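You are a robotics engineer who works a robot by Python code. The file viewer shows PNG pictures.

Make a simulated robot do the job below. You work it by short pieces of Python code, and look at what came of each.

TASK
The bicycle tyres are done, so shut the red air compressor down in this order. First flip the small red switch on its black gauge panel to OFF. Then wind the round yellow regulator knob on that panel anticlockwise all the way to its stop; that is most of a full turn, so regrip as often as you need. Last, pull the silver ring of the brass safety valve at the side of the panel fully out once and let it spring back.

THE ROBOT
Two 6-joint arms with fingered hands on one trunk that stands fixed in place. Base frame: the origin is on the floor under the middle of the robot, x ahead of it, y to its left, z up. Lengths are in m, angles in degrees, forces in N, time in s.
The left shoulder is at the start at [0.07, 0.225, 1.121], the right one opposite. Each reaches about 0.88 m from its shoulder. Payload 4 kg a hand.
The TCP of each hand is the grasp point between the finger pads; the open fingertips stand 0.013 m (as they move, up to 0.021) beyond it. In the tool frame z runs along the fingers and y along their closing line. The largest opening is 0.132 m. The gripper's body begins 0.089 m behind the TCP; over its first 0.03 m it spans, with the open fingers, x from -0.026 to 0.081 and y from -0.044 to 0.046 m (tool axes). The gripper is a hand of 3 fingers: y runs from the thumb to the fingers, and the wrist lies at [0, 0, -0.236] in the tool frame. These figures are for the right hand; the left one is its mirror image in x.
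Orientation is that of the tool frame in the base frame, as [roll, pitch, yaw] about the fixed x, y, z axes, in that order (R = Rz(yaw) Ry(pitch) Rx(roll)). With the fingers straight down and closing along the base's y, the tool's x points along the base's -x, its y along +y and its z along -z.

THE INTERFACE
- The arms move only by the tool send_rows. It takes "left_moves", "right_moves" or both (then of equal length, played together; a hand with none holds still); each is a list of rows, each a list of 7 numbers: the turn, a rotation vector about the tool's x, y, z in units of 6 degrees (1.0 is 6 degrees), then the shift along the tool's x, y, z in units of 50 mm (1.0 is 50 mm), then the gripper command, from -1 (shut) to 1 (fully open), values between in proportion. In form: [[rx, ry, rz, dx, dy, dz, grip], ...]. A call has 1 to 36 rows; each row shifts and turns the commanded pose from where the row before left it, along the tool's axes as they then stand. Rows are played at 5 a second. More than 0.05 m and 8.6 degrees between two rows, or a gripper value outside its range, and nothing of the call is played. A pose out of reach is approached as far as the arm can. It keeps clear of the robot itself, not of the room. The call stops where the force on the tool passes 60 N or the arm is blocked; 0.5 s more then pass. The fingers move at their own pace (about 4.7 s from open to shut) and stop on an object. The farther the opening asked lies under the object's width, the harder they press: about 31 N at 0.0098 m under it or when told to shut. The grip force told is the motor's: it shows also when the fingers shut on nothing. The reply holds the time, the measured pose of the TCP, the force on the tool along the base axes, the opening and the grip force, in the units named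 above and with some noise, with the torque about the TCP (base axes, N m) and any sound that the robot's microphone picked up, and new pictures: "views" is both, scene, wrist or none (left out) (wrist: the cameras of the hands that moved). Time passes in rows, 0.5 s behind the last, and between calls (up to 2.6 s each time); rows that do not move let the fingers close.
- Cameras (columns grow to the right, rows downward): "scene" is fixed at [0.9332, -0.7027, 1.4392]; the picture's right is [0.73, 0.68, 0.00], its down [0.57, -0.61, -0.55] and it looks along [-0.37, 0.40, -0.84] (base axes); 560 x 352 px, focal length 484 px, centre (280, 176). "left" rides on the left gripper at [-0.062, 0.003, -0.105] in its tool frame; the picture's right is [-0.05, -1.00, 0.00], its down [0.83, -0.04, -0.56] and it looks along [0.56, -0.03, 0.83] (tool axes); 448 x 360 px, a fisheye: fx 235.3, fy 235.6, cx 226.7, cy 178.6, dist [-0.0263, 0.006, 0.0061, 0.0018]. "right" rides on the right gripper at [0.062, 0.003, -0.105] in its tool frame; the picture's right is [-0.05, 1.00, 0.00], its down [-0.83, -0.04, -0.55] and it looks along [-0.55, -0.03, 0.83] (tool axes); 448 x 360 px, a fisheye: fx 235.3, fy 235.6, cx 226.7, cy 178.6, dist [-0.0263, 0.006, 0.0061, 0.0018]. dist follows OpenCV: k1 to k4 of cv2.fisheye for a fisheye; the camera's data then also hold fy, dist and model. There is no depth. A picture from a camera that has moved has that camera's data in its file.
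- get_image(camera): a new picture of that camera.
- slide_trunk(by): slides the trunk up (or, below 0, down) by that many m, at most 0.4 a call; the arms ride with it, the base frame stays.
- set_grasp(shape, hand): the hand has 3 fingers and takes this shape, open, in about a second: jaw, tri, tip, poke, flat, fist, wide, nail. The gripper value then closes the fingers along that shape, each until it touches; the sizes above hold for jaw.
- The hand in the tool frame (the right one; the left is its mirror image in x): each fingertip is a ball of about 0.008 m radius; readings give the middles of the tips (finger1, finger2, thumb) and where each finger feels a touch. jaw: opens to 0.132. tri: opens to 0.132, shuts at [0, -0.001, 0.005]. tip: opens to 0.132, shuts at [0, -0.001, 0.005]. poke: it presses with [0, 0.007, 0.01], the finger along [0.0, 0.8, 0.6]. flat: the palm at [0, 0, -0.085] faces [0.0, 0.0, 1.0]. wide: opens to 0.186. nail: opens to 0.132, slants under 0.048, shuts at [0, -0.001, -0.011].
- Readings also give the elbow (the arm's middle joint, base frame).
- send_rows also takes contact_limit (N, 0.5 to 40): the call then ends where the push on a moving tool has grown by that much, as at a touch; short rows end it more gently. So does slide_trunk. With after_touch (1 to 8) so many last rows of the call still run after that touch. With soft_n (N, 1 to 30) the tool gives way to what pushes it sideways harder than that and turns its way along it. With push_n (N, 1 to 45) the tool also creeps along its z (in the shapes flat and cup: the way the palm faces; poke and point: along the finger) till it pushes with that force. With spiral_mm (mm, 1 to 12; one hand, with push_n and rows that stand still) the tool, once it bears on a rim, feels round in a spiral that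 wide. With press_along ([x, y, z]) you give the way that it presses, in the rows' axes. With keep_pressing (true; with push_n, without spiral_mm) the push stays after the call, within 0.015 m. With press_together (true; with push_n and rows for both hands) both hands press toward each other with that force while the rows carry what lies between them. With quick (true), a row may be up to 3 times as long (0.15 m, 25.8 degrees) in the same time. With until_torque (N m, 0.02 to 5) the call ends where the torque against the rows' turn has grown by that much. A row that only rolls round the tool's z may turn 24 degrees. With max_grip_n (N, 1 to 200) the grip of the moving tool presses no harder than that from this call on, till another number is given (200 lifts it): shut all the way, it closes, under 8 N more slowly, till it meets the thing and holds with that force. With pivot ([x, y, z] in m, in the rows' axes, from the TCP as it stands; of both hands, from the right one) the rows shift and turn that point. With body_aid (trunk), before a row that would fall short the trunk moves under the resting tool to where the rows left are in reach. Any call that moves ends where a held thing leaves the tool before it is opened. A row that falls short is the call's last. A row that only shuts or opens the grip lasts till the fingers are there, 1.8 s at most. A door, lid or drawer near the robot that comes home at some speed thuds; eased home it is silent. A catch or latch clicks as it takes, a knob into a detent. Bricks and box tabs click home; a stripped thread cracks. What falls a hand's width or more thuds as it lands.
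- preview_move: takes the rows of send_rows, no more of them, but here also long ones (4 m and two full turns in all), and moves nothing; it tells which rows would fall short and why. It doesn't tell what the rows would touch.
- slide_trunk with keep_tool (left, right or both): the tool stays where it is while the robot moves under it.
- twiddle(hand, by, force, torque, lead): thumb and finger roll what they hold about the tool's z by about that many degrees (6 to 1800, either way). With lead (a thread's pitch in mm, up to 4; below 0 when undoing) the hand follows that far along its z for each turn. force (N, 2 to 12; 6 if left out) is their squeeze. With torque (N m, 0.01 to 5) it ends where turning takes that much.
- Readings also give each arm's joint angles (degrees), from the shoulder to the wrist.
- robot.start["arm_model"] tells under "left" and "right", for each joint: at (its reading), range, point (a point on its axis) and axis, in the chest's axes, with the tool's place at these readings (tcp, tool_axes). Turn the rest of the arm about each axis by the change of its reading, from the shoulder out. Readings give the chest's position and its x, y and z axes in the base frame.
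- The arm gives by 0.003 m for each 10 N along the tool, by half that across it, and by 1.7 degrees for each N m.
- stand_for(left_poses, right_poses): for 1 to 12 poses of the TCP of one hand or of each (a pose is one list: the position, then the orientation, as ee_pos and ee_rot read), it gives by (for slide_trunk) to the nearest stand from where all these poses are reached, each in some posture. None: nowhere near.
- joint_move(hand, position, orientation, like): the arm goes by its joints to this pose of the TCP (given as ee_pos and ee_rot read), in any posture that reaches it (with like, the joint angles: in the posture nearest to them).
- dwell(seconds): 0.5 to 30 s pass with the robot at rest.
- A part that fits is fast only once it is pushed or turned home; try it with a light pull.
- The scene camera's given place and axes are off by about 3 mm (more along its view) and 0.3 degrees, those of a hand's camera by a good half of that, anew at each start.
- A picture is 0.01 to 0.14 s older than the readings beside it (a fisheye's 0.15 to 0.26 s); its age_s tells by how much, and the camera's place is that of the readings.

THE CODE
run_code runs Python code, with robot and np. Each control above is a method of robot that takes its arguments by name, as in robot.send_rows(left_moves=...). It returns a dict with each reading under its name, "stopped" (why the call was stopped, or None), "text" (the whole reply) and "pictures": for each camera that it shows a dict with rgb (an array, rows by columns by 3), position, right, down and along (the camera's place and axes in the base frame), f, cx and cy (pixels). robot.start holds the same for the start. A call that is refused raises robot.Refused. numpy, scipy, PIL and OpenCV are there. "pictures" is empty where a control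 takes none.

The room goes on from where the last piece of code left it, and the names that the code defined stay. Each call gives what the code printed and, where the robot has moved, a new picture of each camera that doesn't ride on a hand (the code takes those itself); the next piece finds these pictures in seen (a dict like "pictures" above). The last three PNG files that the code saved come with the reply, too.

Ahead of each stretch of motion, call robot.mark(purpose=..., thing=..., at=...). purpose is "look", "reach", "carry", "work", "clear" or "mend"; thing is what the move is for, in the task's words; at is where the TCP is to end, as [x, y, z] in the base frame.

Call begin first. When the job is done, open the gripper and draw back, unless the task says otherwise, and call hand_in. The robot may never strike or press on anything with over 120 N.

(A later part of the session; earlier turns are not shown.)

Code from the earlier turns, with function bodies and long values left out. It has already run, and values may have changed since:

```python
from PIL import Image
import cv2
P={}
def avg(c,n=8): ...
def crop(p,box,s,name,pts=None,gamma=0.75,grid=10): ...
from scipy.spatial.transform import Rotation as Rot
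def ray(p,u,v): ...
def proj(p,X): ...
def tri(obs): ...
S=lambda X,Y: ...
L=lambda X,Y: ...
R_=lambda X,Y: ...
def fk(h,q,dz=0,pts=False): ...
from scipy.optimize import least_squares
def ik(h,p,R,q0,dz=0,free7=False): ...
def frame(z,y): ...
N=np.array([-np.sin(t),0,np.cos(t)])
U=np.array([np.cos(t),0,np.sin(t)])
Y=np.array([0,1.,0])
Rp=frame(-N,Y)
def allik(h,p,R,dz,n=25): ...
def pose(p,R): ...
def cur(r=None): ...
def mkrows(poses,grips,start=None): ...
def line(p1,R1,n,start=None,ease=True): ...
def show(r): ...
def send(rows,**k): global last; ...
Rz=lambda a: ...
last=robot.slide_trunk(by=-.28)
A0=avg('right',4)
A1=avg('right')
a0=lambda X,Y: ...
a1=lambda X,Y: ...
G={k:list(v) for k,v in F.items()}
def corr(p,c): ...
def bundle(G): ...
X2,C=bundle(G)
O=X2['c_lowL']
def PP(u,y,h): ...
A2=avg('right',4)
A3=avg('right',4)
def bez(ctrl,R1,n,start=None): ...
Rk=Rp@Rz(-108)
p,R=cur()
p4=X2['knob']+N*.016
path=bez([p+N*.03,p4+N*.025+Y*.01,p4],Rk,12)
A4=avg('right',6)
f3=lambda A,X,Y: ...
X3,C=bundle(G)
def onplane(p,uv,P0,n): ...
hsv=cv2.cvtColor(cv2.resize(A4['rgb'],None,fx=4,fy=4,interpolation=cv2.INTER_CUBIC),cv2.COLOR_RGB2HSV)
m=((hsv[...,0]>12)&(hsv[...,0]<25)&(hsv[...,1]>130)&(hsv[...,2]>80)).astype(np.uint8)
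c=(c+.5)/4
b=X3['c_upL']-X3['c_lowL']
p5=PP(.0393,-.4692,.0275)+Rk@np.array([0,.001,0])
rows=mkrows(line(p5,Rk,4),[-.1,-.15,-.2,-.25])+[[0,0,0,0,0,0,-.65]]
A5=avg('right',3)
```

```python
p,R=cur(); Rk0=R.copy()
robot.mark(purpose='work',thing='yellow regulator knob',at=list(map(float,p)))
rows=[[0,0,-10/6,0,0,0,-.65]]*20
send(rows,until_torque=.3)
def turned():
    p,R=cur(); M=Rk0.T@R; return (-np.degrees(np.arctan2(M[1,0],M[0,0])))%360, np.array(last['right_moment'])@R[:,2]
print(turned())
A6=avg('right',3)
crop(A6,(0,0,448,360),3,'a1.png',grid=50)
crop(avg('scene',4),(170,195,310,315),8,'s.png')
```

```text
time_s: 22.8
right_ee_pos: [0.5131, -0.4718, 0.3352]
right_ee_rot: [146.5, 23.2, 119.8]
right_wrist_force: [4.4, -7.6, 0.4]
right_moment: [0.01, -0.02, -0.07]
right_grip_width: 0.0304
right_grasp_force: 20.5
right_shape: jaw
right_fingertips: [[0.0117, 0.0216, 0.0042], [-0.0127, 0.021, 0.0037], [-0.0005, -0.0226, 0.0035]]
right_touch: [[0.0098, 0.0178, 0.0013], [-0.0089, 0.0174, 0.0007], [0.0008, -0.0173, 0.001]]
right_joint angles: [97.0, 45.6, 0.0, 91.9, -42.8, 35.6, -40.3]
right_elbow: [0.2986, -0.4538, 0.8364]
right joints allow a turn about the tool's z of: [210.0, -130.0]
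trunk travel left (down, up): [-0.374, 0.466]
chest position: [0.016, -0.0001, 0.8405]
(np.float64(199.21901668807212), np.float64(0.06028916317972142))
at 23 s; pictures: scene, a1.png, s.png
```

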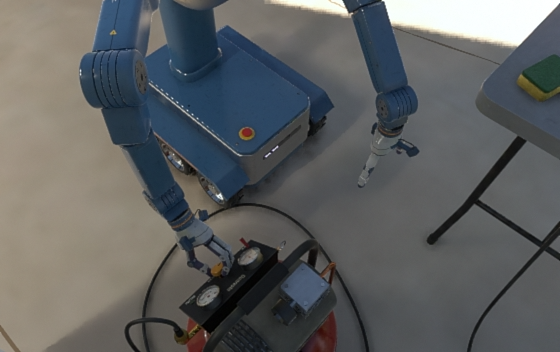

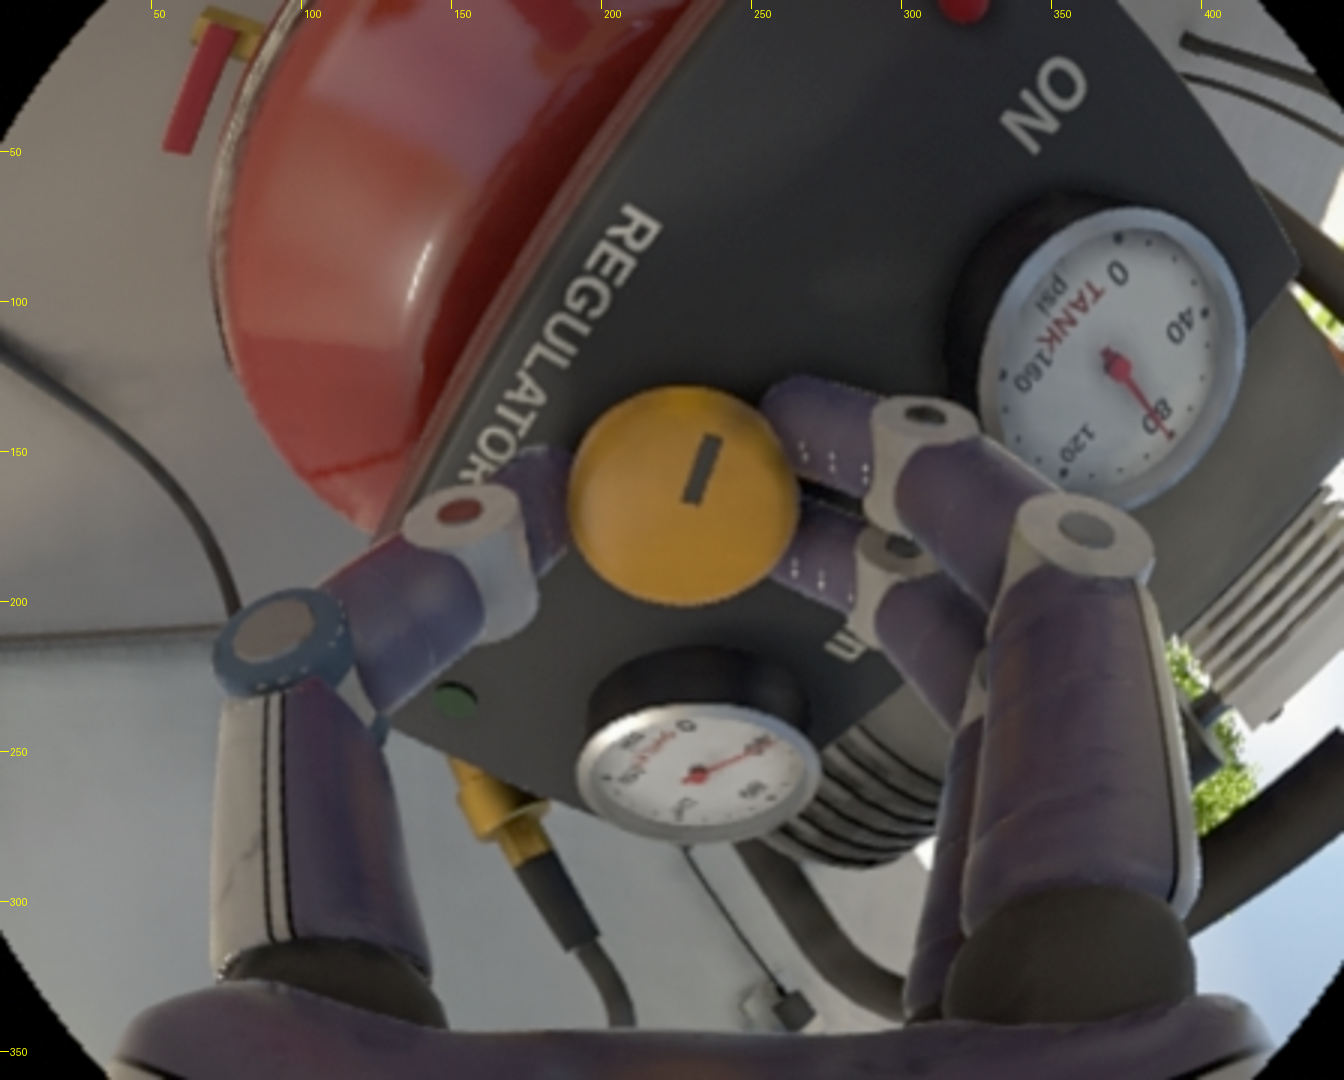

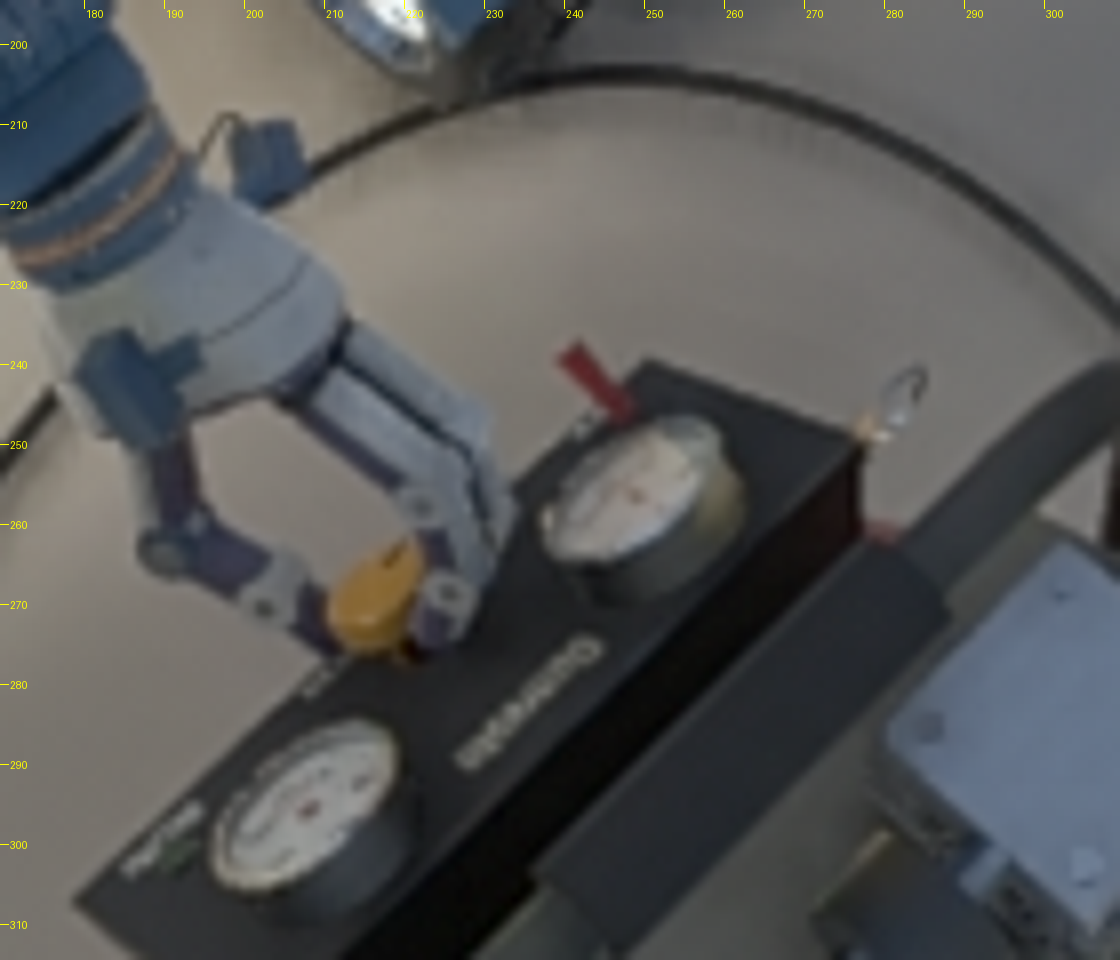

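```python
p,R=cur()
d=np.array([.0005,-.001,.0002])
poses=[(p+d*min(1,(i+1)/3),R@Rz(-6*(i+1))) for i in range(21)]
rows=mkrows(poses,[-.65]*21)
print(robot.preview_move(right_moves=rows)['text'])
send(rows,until_torque=.22)
print(turned())
A7=avg('right',3)
crop(A7,(0,0,448,360),3,'a1.png',grid=50)
crop(avg('scene',4),(170,195,310,315),8,'s.png')
```

```text
every row is in reach
right fingertips at the last pose, as now bent (base frame): [[0.495, -0.475, 0.317], [0.5, -0.452, 0.323], [0.53, -0.476, 0.348]]
time_s: 27.0
right_ee_pos: [0.5142, -0.4713, 0.3356]
right_ee_rot: [-148.8, 27.0, -127.6]
right_wrist_force: [2.2, -3.3, 0.3]
right_moment: [-0.05, -0.12, 0.0]
right_grip_width: 0.029
right_grasp_force: 20.3
right_shape: jaw
right_fingertips: [[0.0121, 0.0192, 0.0037], [-0.0115, 0.0194, 0.0041], [-0.0003, -0.0224, 0.0028]]
right_touch: [[0.0093, 0.0177, -0.0011], [-0.0094, 0.0184, -0.0014], [0.0, -0.0166, -0.0015]]
right_joint angles: [96.6, 45.0, 0.0, 91.5, -42.4, 36.1, -137.6]
right_elbow: [0.3014, -0.4536, 0.8357]
right joints allow a turn about the tool's z of: [300.0, -30.0]
trunk travel left (down, up): [-0.373, 0.467]
chest position: [0.016, -0.0001, 0.8404]
stopped in row 18 (right hand): the torque grew by the amount asked; the commanded pose is now the measured one
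(np.float64(297.02822076160885), np.float64(-0.031359689209357604))
at 27 s; pictures: scene, a1.png, s.png
```

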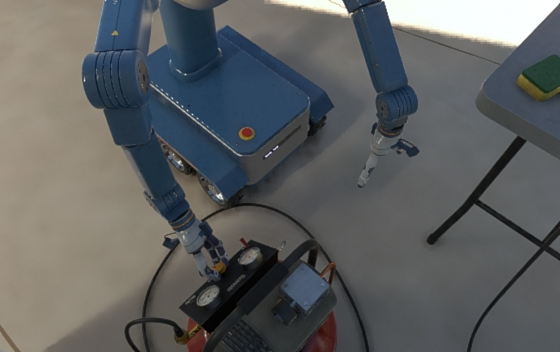

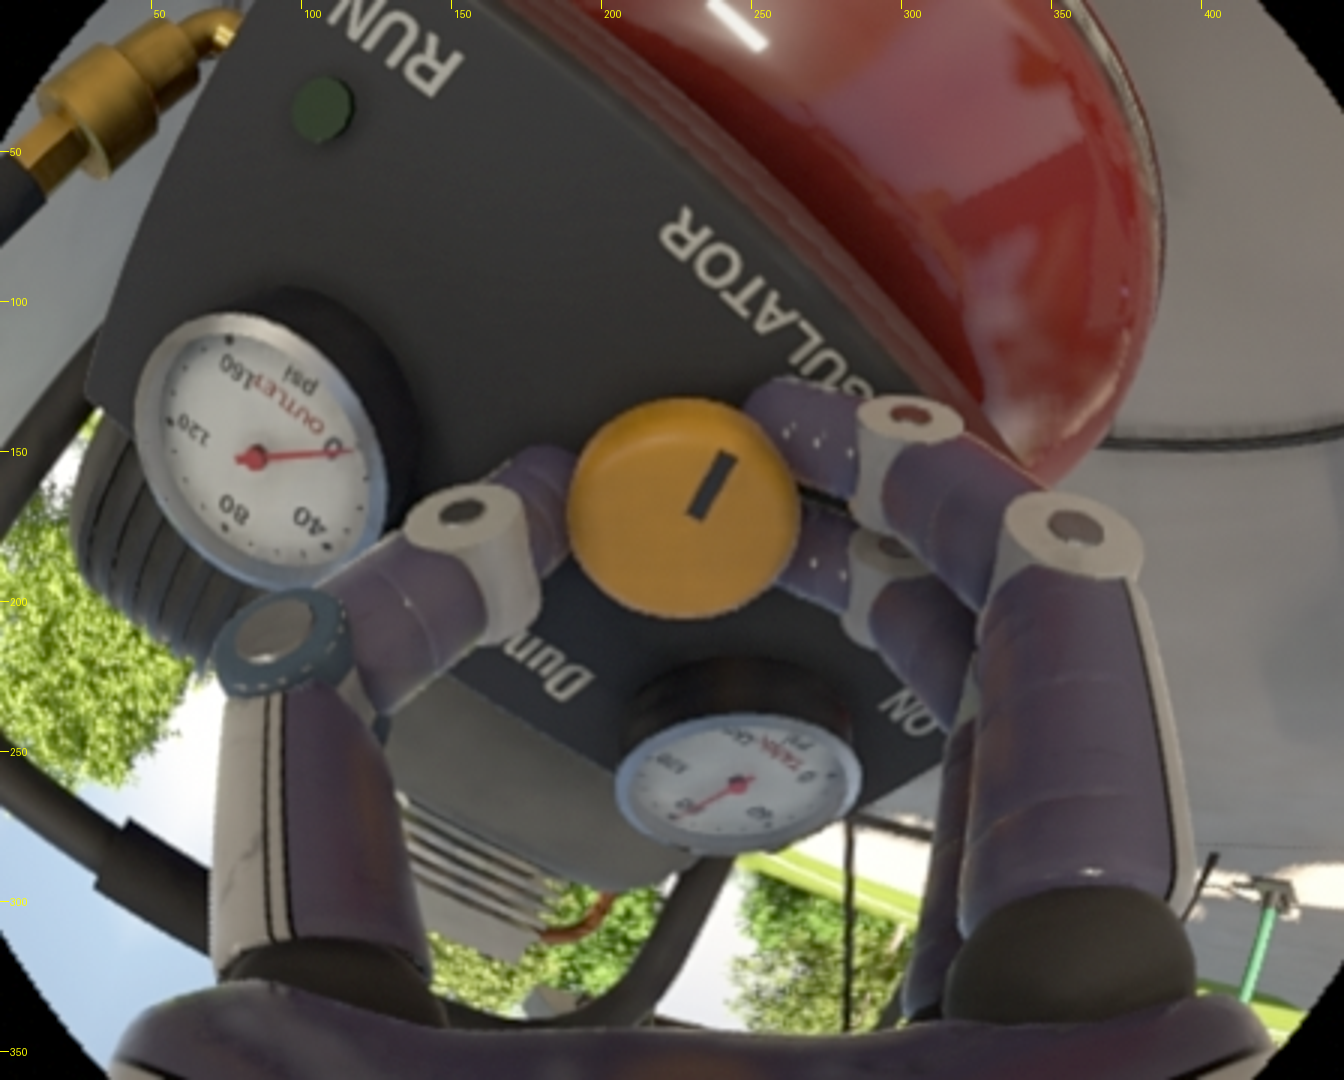

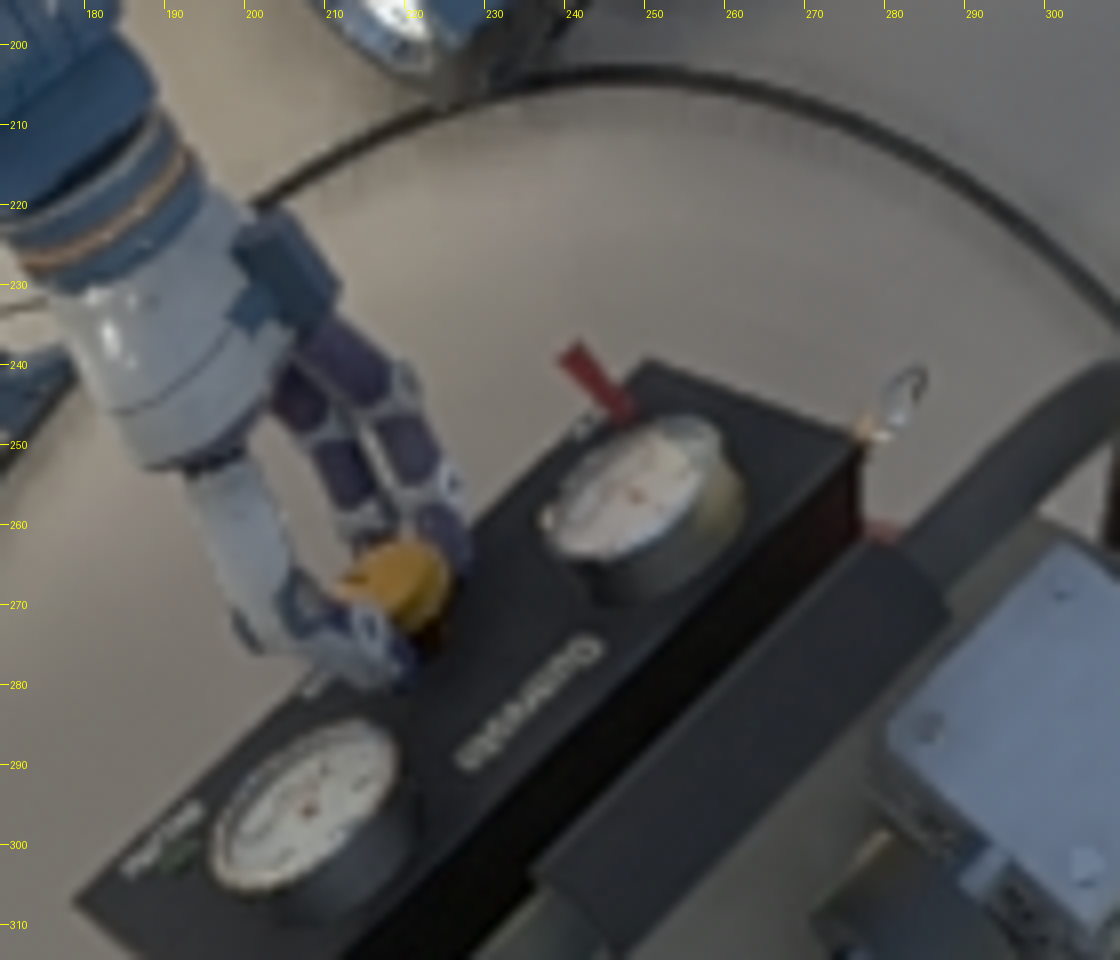

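```python
def rect(p,c,half,n,name,nrm=None):
    g=np.linspace(half,-half,n); cam=corr(p,C[2])
    k=25; gg=np.linspace(half,-half,k)
    m=np.array([[proj(cam,c+U*a+Y*b)-.5 for b in gg] for a in gg])
    from scipy.ndimage import zoom
    mx=zoom(m[...,0],n/k,order=3,mode='nearest').astype(np.float32); my=zoom(m[...,1],n/k,order=3,mode='nearest').astype(np.float32)
    im=cv2.remap(p['rgb'],mx,my,cv2.INTER_CUBIC)
    if name: Image.fromarray(im).save(name)
    return im
A7=avg('right',8)
rect(A7,X3['g2'],.036,900,'g.png')
Image.fromarray(np.hstack([rect(a,X3['knob'],.03,450,None) for a in (A5,A6,A7)])).save('k.png')
```

```text
at 27 s; pictures: g.png, k.png
```

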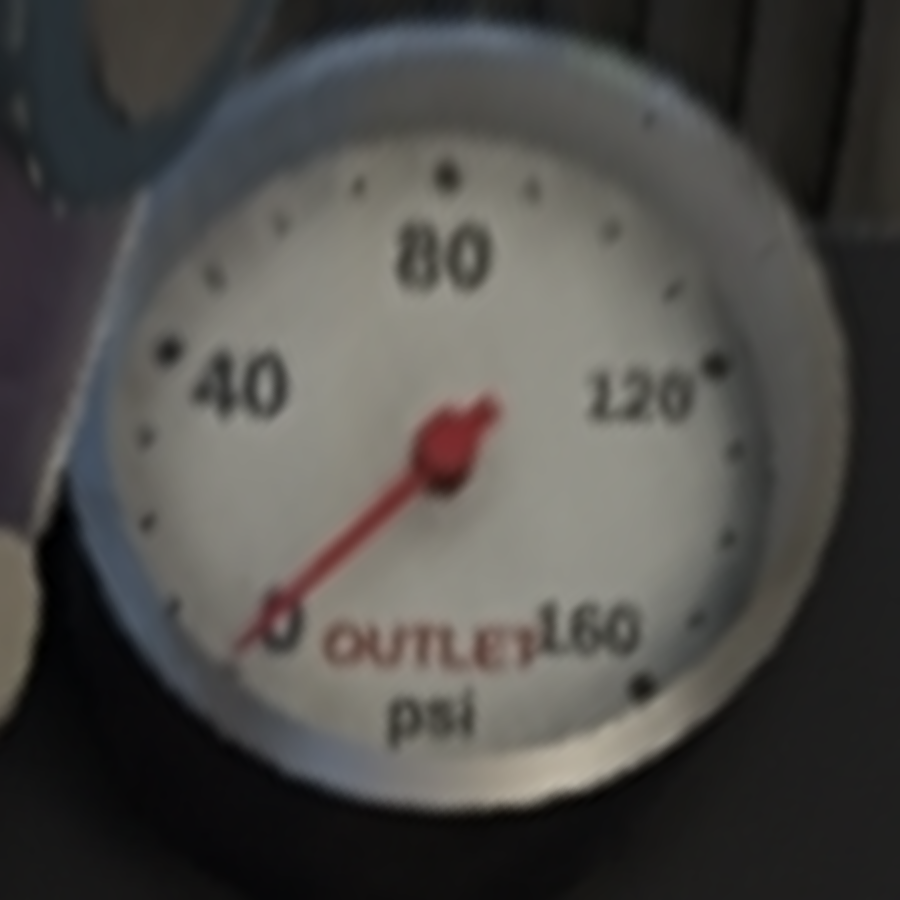

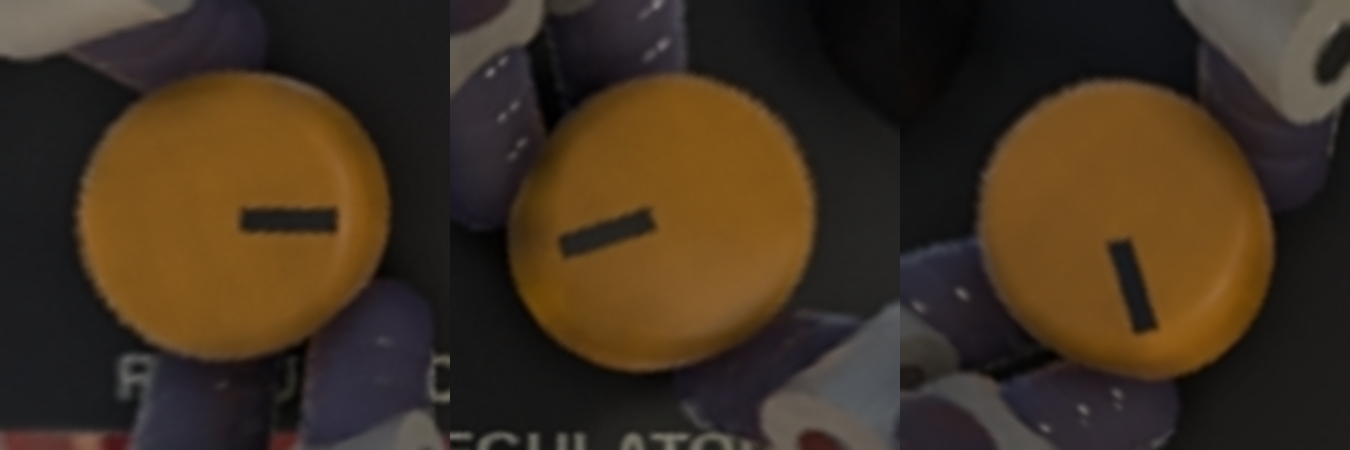

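```python
L1=avg('left',6)
RC=np.array([.5668,-.2982,.2845])
ringpts=lambda c,r=.0128:[c+r*np.array([0,np.cos(a),np.sin(a)]) for a in np.linspace(0,2*np.pi,13)[:-1]]
ims=[]
for cam,j in [(L1,1),(A0,2),(A1,2),(A2,2),(P['scene'],0),(P['right'],2)]:
    cc=corr(cam,C[j]);u,v=proj(cc,RC).astype(int)
    crop(cam,(u-20,v-20,u+20,v+20),11,'t.png',pts=[proj(cc,x)-.5 for x in ringpts(RC)]); ims.append(np.array(Image.open('t.png')))
Image.fromarray(np.vstack([np.hstack(ims[:3]),np.hstack(ims[3:])])).save('t.png')
a=np.radians(65); Rr=frame([0,-np.cos(a),-np.sin(a)],[-1,0,0])
p,R=cur(); pa=p+N*.06+Y*.01
pb=RC-Rr[:,2]*.10+np.array([-.02,0,0])
qa,e=ik('right',pa+[-.012,0,.006],R,last['right_joint angles'],-.28);print(qa,e)
qb,e=ik('right',pb+[-.012,0,.006],Rr,[85,-5,0,50,-42,-40,-138],-.28);print(qb,e)
for s in np.linspace(0,1,11):
    pp,RR,pts=fk('right',qa+(qb-qa)*s,-.28,True);pp=pp+[.012,0,-.006]
    print(pp,pp+RR@[0,-.036,.005],round((pp+RR@[0,-.036,.005]-O)@N,3),pts[5],pts[3])
```

```text
[ 111.6162   62.1632    0.      105.8574  -34.3188   29.7754 -164.9898] 8.685763026468845e-15
[ 101.7906   -9.6867    0.       79.2273  -42.8764  -34.5025 -132.289 ] 3.8562685194308685e-15
[ 0.4756 -0.4613  0.3816] [ 0.4981 -0.4868  0.3944] 0.079 [ 0.3107 -0.4593  0.5677] [ 0.2204 -0.5106  0.8691]
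[ 0.4885 -0.4435  0.3749] [ 0.5145 -0.4664  0.3858] 0.062 [ 0.3412 -0.454   0.5743] [ 0.2531 -0.4895  0.8787]
[ 0.4989 -0.4258  0.3688] [ 0.528  -0.4458  0.3776] 0.047 [ 0.3722 -0.443   0.5807] [ 0.2834 -0.4643  0.8862]
[ 0.5076 -0.4082  0.3638] [ 0.539  -0.4253  0.3703] 0.035 [ 0.403  -0.4262  0.5864] [ 0.3109 -0.4353  0.8915]
[ 0.515  -0.3905  0.3601] [ 0.5482 -0.4047  0.3644] 0.024 [ 0.4326 -0.4035  0.5912] [ 0.3349 -0.403   0.8948]
[ 0.5217 -0.3724  0.358 ] [ 0.5561 -0.384   0.3602] 0.016 [ 0.4602 -0.3749  0.595 ] [ 0.355  -0.3679  0.896 ]
[ 0.5278 -0.3533  0.3577] [ 0.563  -0.3626  0.3579] 0.01 [ 0.4848 -0.3405  0.5976] [ 0.3709 -0.3306  0.8953]
[ 0.5336 -0.3328  0.3594] [ 0.5692 -0.3399  0.3578] 0.006 [ 0.5054 -0.3009  0.5989] [ 0.3822 -0.2916  0.8929]
[ 0.539  -0.3101  0.3628] [ 0.5748 -0.3154  0.3598] 0.004 [ 0.5212 -0.2565  0.5989] [ 0.3887 -0.2516  0.8889]
[ 0.5435 -0.2846  0.3681] [ 0.5795 -0.2882  0.3641] 0.004 [ 0.5313 -0.2079  0.5976] [ 0.3902 -0.2112  0.8835]
[ 0.5468 -0.2559  0.3751] [ 0.5828 -0.258   0.3706] 0.007 [ 0.5349 -0.156   0.5952] [ 0.3867 -0.171   0.8772]
at 27 s; pictures: t.png
```

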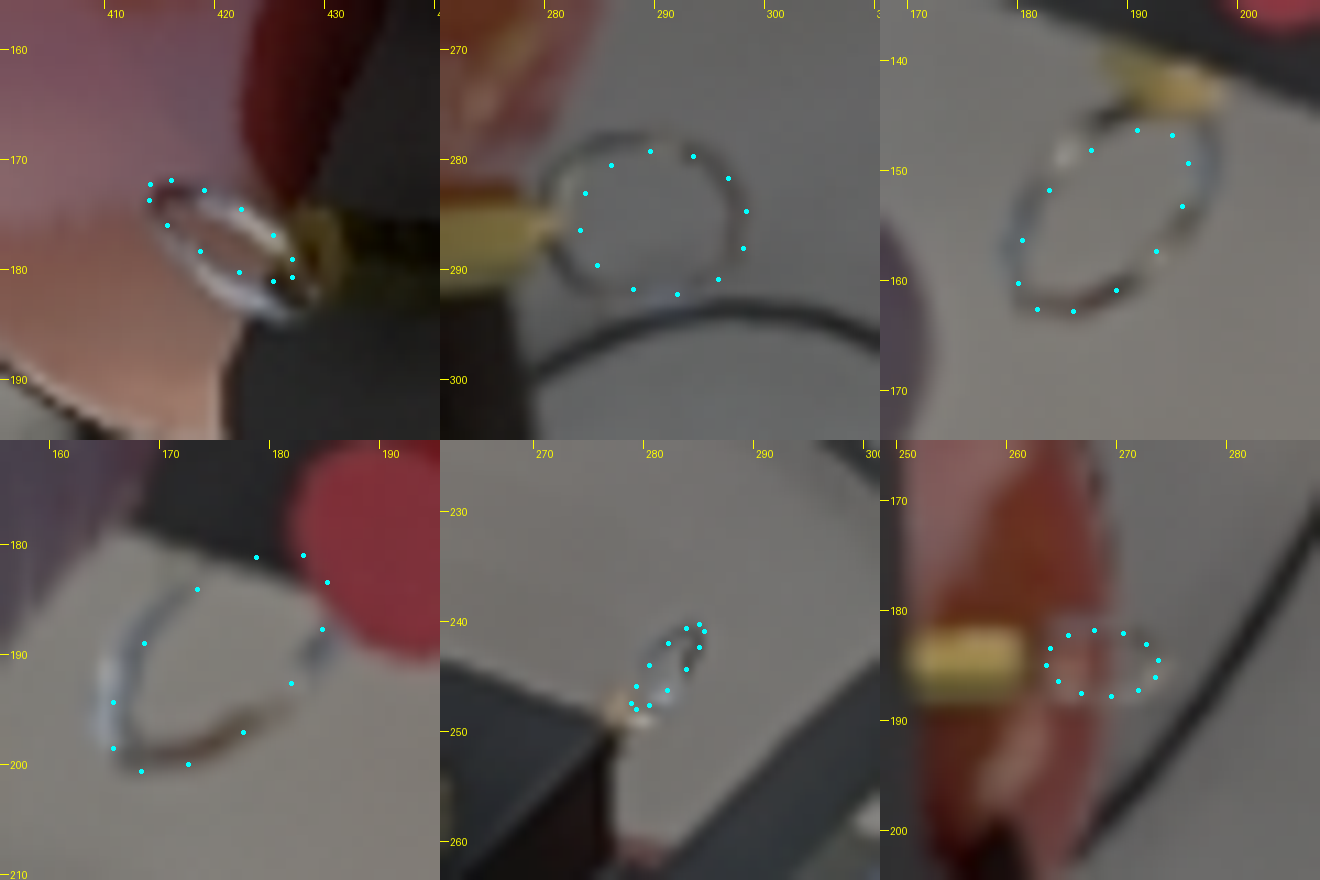

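```python
RC=np.array([.5665,-.2993,.2845])
p,R=cur()
off=p-fk('right',last['right_joint angles'],-.28)[0];print(off, last['chest axes'])
pa=np.array([.465,-.42,.41]); pb=np.array([.52,-.252,.40])
Ra=R@Rz(-10)
qa,e=ik('right',pa-off,Ra,last['right_joint angles'],-.28,True);print(qa,e)
qa,e=ik('right',pa-off,R,last['right_joint angles'],-.28,True);print(qa,e)
# keep the wrist on its way to the ring posture
for tilt in [0,10,20]:
    Ra=Rot.from_euler('y',tilt,degrees=True).as_matrix()@R
    print(tilt,ik('right',pa-off,Ra,last['right_joint angles'],-.28,True))
qb,e=ik('right',pb-off,Rr,[85,-5,0,50,-42,-40,-138],-.28);print(qb,e)
q=last['right_joint angles']
for pp,RR in bez([p+N*.07,np.array([.47,-.33,.42]),pb],Rr,16):
    q,e=ik('right',pp-off,RR,q,-.28,True);print(pp,q.round(0),round(e,3))
```

```text
[ 0.0063  0.0001 -0.0114] [[0.9998, 0.0, -0.0197], [0.0, 1.0, 0.0006], [0.0197, -0.0006, 0.9998]]
[ 121.0598   67.7958    0.      116.4037  -16.2853   31.4232 -198.3698] 5.7357468440193814e-12
[ 121.063    67.8007    0.      116.402   -16.2821   31.419  -188.3771] 4.178078059705473e-12
0 (array([ 121.063 ,   67.8007,    0.    ,  116.402 ,  -16.2821,   31.419 ,
       -188.3771]), np.float64(4.178078059705473e-12))
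10 (array([ 124.4123,   62.4516,    0.    ,  114.6438,    9.6459,   23.4833,
       -206.1844]), np.float64(6.222280913019305e-14))
20 (array([ 124.4564,   53.7864,    0.    ,  110.6002, -136.5307,  -17.0446,
        -50.1126]), np.float64(2.463218237877369e-10))
[ 108.6193  -11.715     0.       88.6988  -42.4131  -31.7625 -130.2783] 7.540536573744602e-14
[ 0.5094 -0.4707  0.3414] [ 100.   46.    0.   93.  -41.   31. -143.] 0.0
[ 0.5038 -0.4684  0.3486] [ 103.   48.    0.   96.  -37.   28. -151.] 0.0
[ 0.498  -0.4636  0.3567] [ 106.   49.    0.   98.  -30.   24. -162.] 0.0
[ 0.4925 -0.4555  0.3652] [ 110.   49.    0.  101.  -18.   22. -177.] 0.0
[ 0.4877 -0.444   0.3737] [ 113.   48.    0.  104.   -4.   21. -193.] 0.0
[ 0.4841 -0.4291  0.3819] [ 115.   45.    0.  107.   11.   21. -207.] 0.0
[ 0.482  -0.4112  0.3892] [ 116.   39.    0.  109.   23.   21. -217.] 0.0
[ 0.4815 -0.3909  0.3954] [ 116.   32.    0.  110.   34.   21. -224.] 0.0
[ 0.4827 -0.3692  0.4003] [ 116.   24.    0.  110.   46.   20. -232.] 0.0
[ 0.4856 -0.3471  0.4037] [ 116.   16.    0.  109.   61.   19. -242.] 0.0
[ 0.49   -0.3256  0.4056] [ 115.    8.    0.  107.   80.   18. -257.] 0.0
[ 0.4956 -0.3057  0.4061] [ 114.    2.    0.  104.  100.   18. -274.] 0.0
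[ 0.5019 -0.2879  0.4055] [ 113.   -3.    0.  100.  116.   21. -289.] 0.0
[ 0.5084 -0.2729  0.404 ] [ 112.   -7.    0.   96.  127.   25. -299.] 0.0
[ 0.5147 -0.2609  0.402 ] [ 110.  -10.    0.   92.  134.   28. -306.] 0.0
[ 0.52  -0.252  0.4  ] [ 109.  -12.    0.   89.  138.   32. -310.] 0.0
at 27 s; pictures: none, as the robot has not moved
```

```python
a=np.radians(62); Rr=frame([0,-np.cos(a),-np.sin(a)],[1,0,0])
p,R=cur()
pb=np.array([.545,-.260,.362])
ps=p+N*.02
path=[(p+N*.008,R),(ps,R)]+bez([ps+N*.07,np.array([.48,-.27,.43]),pb],Rr,26,start=(ps,R))
q=last['right_joint angles']
for pp,RR in path:
    q,e=ik('right',pp-off,RR,q,-.28,True)
    tips=[pp+RR@t for t in np.array([[0,-.034,.005],[.012,.034,.005],[-.012,.034,.005],[.081,0,-.089]])]
    print(pp,q.round(0),round(e,3),'min h',round(min((t-O)@N for t in tips),3))
rows=[[0,0,0,0,0,0,-.22]]+mkrows(path,[-.22]*len(path))
print(np.linalg.norm(np.array(rows)[:,:3],axis=1).max()*6)
print(robot.preview_move(right_moves=rows)['text'])
```

```text
[ 0.5091 -0.4713  0.3417] [  99.   47.    0.   93.  -42.   34. -140.] 0.0 min h 0.027
[ 0.5013 -0.4713  0.3509] [ 102.   50.    0.   96.  -42.   33. -144.] 0.0 min h 0.039
[ 0.4986 -0.471   0.3543] [ 103.   50.    0.   98.  -38.   34. -146.] 0.0 min h 0.042
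[ 0.4955 -0.47    0.3583] [ 104.   51.    0.  100.  -34.   35. -147.] 0.0 min h 0.046
[ 0.4922 -0.468   0.3626] [ 105.   51.    0.  102.  -29.   36. -149.] 0.0 min h 0.051
[ 0.4891 -0.4647  0.3673] [ 106.   51.    0.  104.  -24.   38. -149.] 0.0 min h 0.055
[ 0.4861 -0.4599  0.3722] [ 106.   50.    0.  107.  -19.   41. -149.] 0.0 min h 0.06
[ 0.4834 -0.4535  0.3771] [ 107.   48.    0.  109.  -14.   44. -148.] 0.0 min h 0.064
[ 0.4811 -0.4454  0.382 ] [ 107.   45.    0.  111.   -8.   47. -144.] 0.0 min h 0.068
[ 0.4795 -0.4358  0.3866] [ 108.   41.    0.  114.   -2.   50. -140.] 0.0 min h 0.071
[ 0.4785 -0.4246  0.3908] [ 108.   36.    0.  115.    4.   52. -134.] 0.0 min h 0.073
[ 0.4782 -0.4121  0.3946] [ 108.   30.    0.  116.   10.   53. -127.] 0.0 min h 0.075
[ 0.4786 -0.3985  0.3978] [ 108.   24.    0.  117.   17.   53. -120.] 0.0 min h 0.076
[ 0.4799 -0.3842  0.4003] [ 108.   17.    0.  117.   25.   52. -114.] 0.0 min h 0.076
[ 0.4819 -0.3694  0.4021] [ 108.   11.    0.  116.   32.   49. -108.] 0.0 min h 0.075
[ 0.4847 -0.3545  0.403 ] [ 109.    5.    0.  115.   40.   45. -103.] 0.0 min h 0.073
[ 0.4882 -0.34    0.403 ] [ 109.   -0.    0.  113.   49.   41. -101.] 0.0 min h 0.069
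[ 0.4924 -0.3261  0.4021] [ 109.   -5.    0.  110.   59.   37. -100.] 0.0 min h 0.065
[ 0.4971 -0.3131  0.4003] [ 109.   -8.    0.  107.   69.   34. -102.] 0.0 min h 0.059
[ 0.5023 -0.3014  0.3977] [ 109.  -10.    0.  104.   80.   31. -106.] 0.0 min h 0.053
[ 0.5079 -0.2911  0.3943] [ 108.  -11.    0.  100.   91.   30. -111.] 0.0 min h 0.046
[ 0.5136 -0.2823  0.3903] [ 107.  -12.    0.   96.  101.   30. -116.] 0.0 min h 0.039
[ 0.5195 -0.2751  0.3858] [ 106.  -12.    0.   93.  110.   31. -120.] 0.0 min h 0.031
[ 0.5253 -0.2695  0.381 ] [ 105.  -12.    0.   89.  117.   32. -123.] 0.0 min h 0.023
[ 0.5309 -0.2654  0.3759] [ 103.  -12.    0.   85.  123.   34. -126.] 0.0 min h 0.015
[ 0.5361 -0.2626  0.371 ] [ 102.  -11.    0.   82.  128.   35. -128.] 0.0 min h 0.008
[ 0.5409 -0.2609  0.3662] [ 100.  -11.    0.   79.  132.   36. -129.] 0.0 min h 0.001
[ 0.545 -0.26   0.362] [  99.  -10.    0.   76.  134.   38. -130.] 0.0 min h -0.005
6.210302320394458
every row is in reach
right fingertips at the last pose, as now bent (base frame): [[0.562, -0.249, 0.354], [0.564, -0.27, 0.366], [0.522, -0.259, 0.361]]
at 27 s; pictures: scene
```

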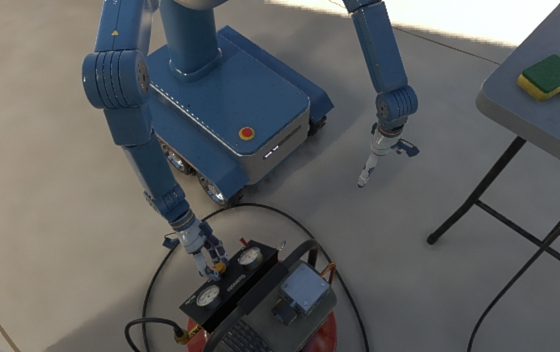

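```python
robot.mark(purpose='clear',thing='yellow regulator knob',at=list(map(float,p)))
send(rows[:1])
assert last['right_grip_width']>.044
A8=avg('right',5)
robot.mark(purpose='reach',thing='silver ring of the safety valve',at=list(map(float,pb)))
send(mkrows(path,[-.22]*len(path)))
print(pose(pb,Rr))
if last['stopped'] is None and np.linalg.norm(cur()[0]-pb)<.012:
    last=robot.set_grasp(shape='tip',hand='right');show(last)
A9=avg('right',6)
Image.fromarray(np.hstack([rect(A8,X3['knob'],.03,600,None),rect(A8,X3['g2'],.036,600,None)])).save('k.png')
crop(A9,(0,0,448,360),3,'a1.png',grid=50,pts=[proj(corr(A9,C[2]),x)-.5 for x in ringpts(RC,.014)])
```

```text
time_s: 29.1
right_ee_pos: [0.5158, -0.4702, 0.334]
right_ee_rot: [-148.6, 26.9, -127.7]
right_wrist_force: [0.1, -1.0, 0.8]
right_mean force: [0.56, -1.21, -0.79]
right_moment: [-0.03, 0.01, -0.02]
right_grip_width: 0.0508
right_grasp_force: 0.2
right_shape: jaw
right_fingertips: [[0.0115, 0.034, 0.0051], [-0.0113, 0.0333, 0.0051], [-0.0001, -0.0348, 0.0037]]
right_joint angles: [96.3, 44.5, 0.0, 91.2, -42.1, 36.2, -137.4]
right_elbow: [0.3017, -0.4503, 0.837]
right joints allow a turn about the tool's z of: [300.0, -40.0]
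trunk travel left (down, up): [-0.373, 0.467]
chest position: [0.0156, 0.0003, 0.8405]
time_s: 35.1
right_ee_pos: [0.5414, -0.2584, 0.3653]
right_ee_rot: [-180.0, 27.5, 90.6]
right_wrist_force: [-0.1, 0.0, 0.4]
right_moment: [0.0, 0.0, 0.03]
right_grip_width: 0.0507
right_grasp_force: 0.0
right_shape: jaw
right_fingertips: [[0.0115, 0.034, 0.0051], [-0.0113, 0.0333, 0.0051], [-0.0001, -0.0348, 0.0037]]
right_joint angles: [100.9, -10.6, 0.0, 79.4, 132.2, 35.1, -127.0]
right_elbow: [0.3847, -0.1652, 0.871]
right joints allow a turn about the tool's z of: [300.0, -40.0]
trunk travel left (down, up): [-0.373, 0.467]
chest position: [0.0156, 0.0004, 0.8405]
[0.545, -0.26, 0.362, 180.0, 28.000000000000014, 90.0]
time_s: 36.0
right_ee_pos: [0.5415, -0.2583, 0.3651]
right_ee_rot: [179.9, 27.5, 90.7]
right_wrist_force: [0.2, -0.2, 0.2]
right_moment: [0.0, 0.01, -0.04]
right_grip_width: 0.1317
right_grasp_force: 0.1
right_shape: tip
right_fingertips: [[0.0116, 0.0726, 0.0062], [-0.0119, 0.073, 0.0057], [-0.0007, -0.0735, 0.0046]]
right_joint angles: [100.9, -10.7, 0.0, 79.5, 132.1, 35.0, -126.9]
right_elbow: [0.3847, -0.1652, 0.871]
trunk travel left (down, up): [-0.373, 0.467]
chest position: [0.0157, 0.0004, 0.8405]
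at 36 s; pictures: scene, k.png, a1.png
```

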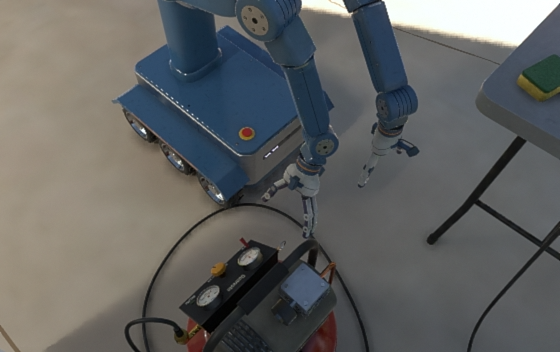

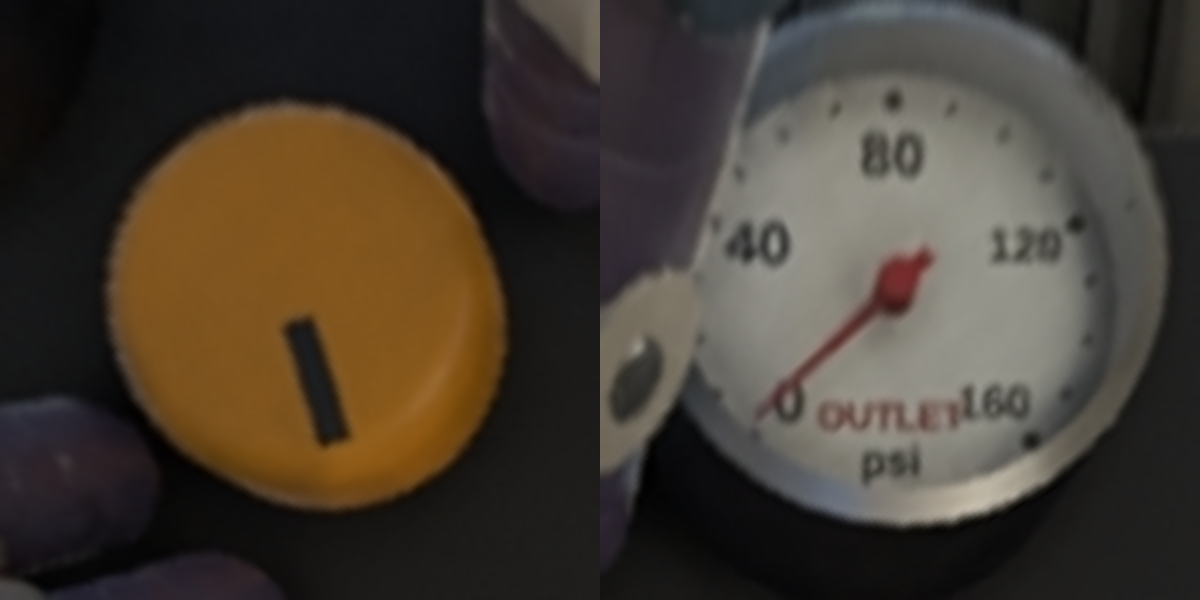

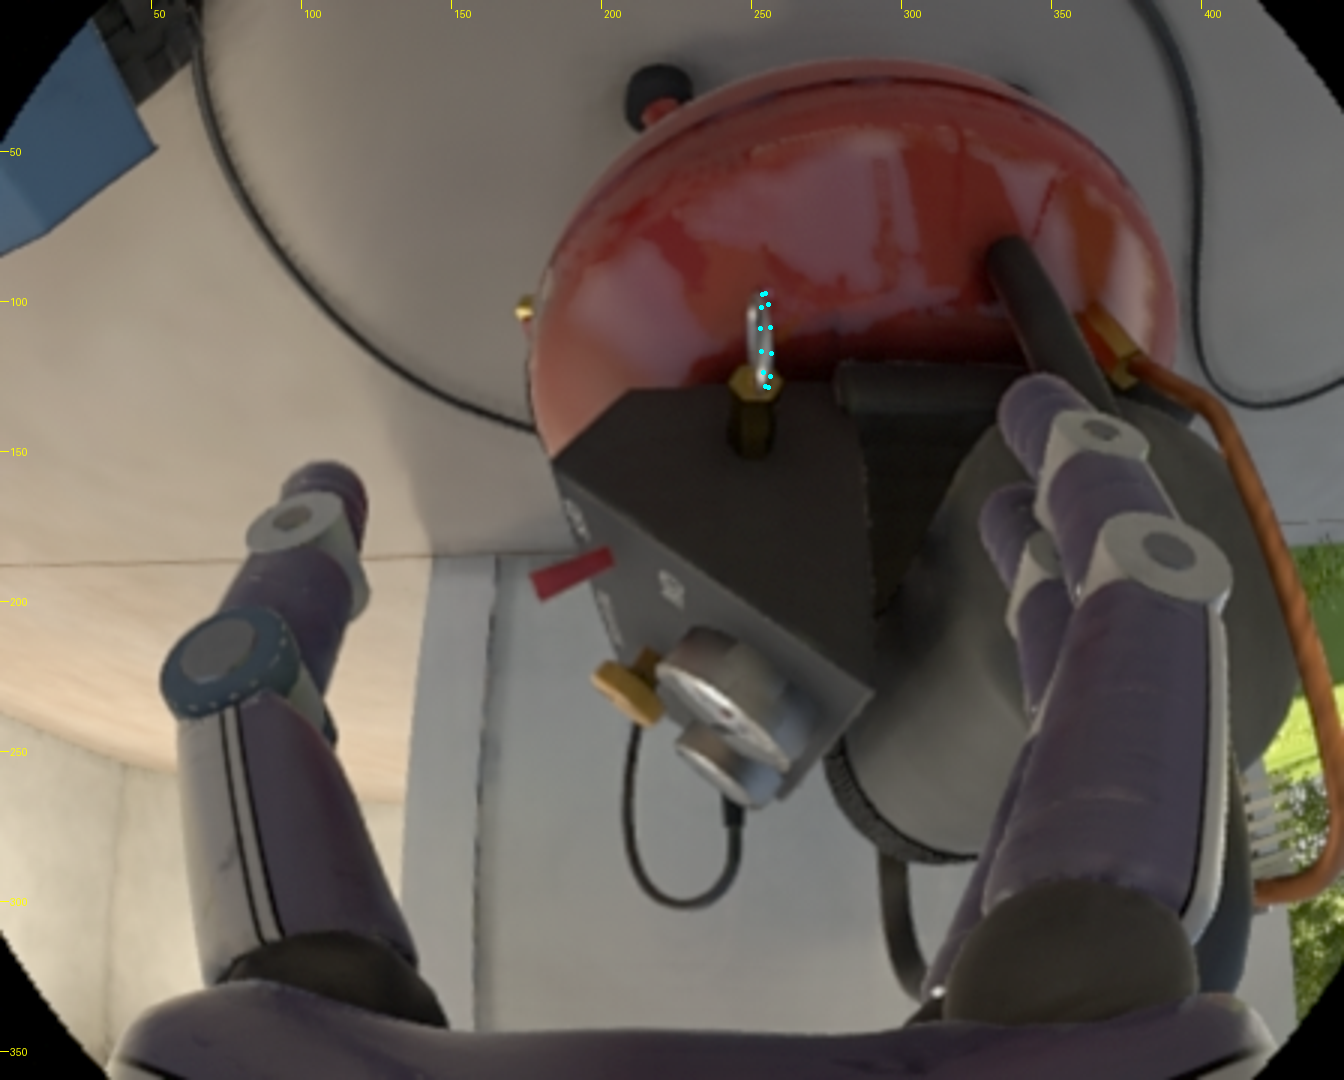

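```python
RC=np.array([.5655,-.2993,.2845])
pg=RC+Y*.002-Rr@np.array([0,-.001,.005])
robot.mark(purpose='reach',thing='silver ring of the safety valve',at=list(map(float,pg)))
send(mkrows(bez([pg-Rr[:,2]*.04,pg],Rr,18),np.linspace(.85,-.58,18)))
print(pose(pg,Rr))
B1=avg('right',6)
p,R=cur();print([p+R@np.array(t) for t in last['right_fingertips']])
crop(B1,(0,0,448,360),3,'a1.png',grid=50,pts=[proj(corr(B1,C[2]),x)-.5 for x in ringpts(RC,.014)])
crop(avg('scene',6),(235,195,325,275),11,'s.png')
crop(avg('left',6),(360,120,448,250),7,'l.png')
```

```text
time_s: 40.0
right_ee_pos: [0.5647, -0.2968, 0.29]
right_ee_rot: [-179.9, 28.2, 89.5]
right_wrist_force: [-1.2, 0.4, -0.1]
right_moment: [0.03, 0.0, -0.02]
right_grip_width: 0.0281
right_grasp_force: 0.1
right_shape: tip
right_fingertips: [[0.0115, 0.0221, 0.0052], [-0.0122, 0.0217, 0.0048], [-0.0003, -0.0201, 0.0029]]
right_joint angles: [84.2, -4.5, 0.0, 57.2, 131.3, 39.7, -133.0]
right_elbow: [0.386, -0.2029, 0.7782]
right joints allow a turn about the tool's z of: [310.0, -30.0]
trunk travel left (down, up): [-0.373, 0.467]
chest position: [0.0157, 0.0004, 0.8405]
[0.5665, -0.29495264218607053, 0.2889147379642946, 180.0, 28.000000000000014, 90.0]
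[array([ 0.5869, -0.2893,  0.2799]), array([ 0.5863, -0.31  ,  0.2915]), array([ 0.5446, -0.2982,  0.2876])]
at 40 s; pictures: scene, a1.png, s.png, l.png
```

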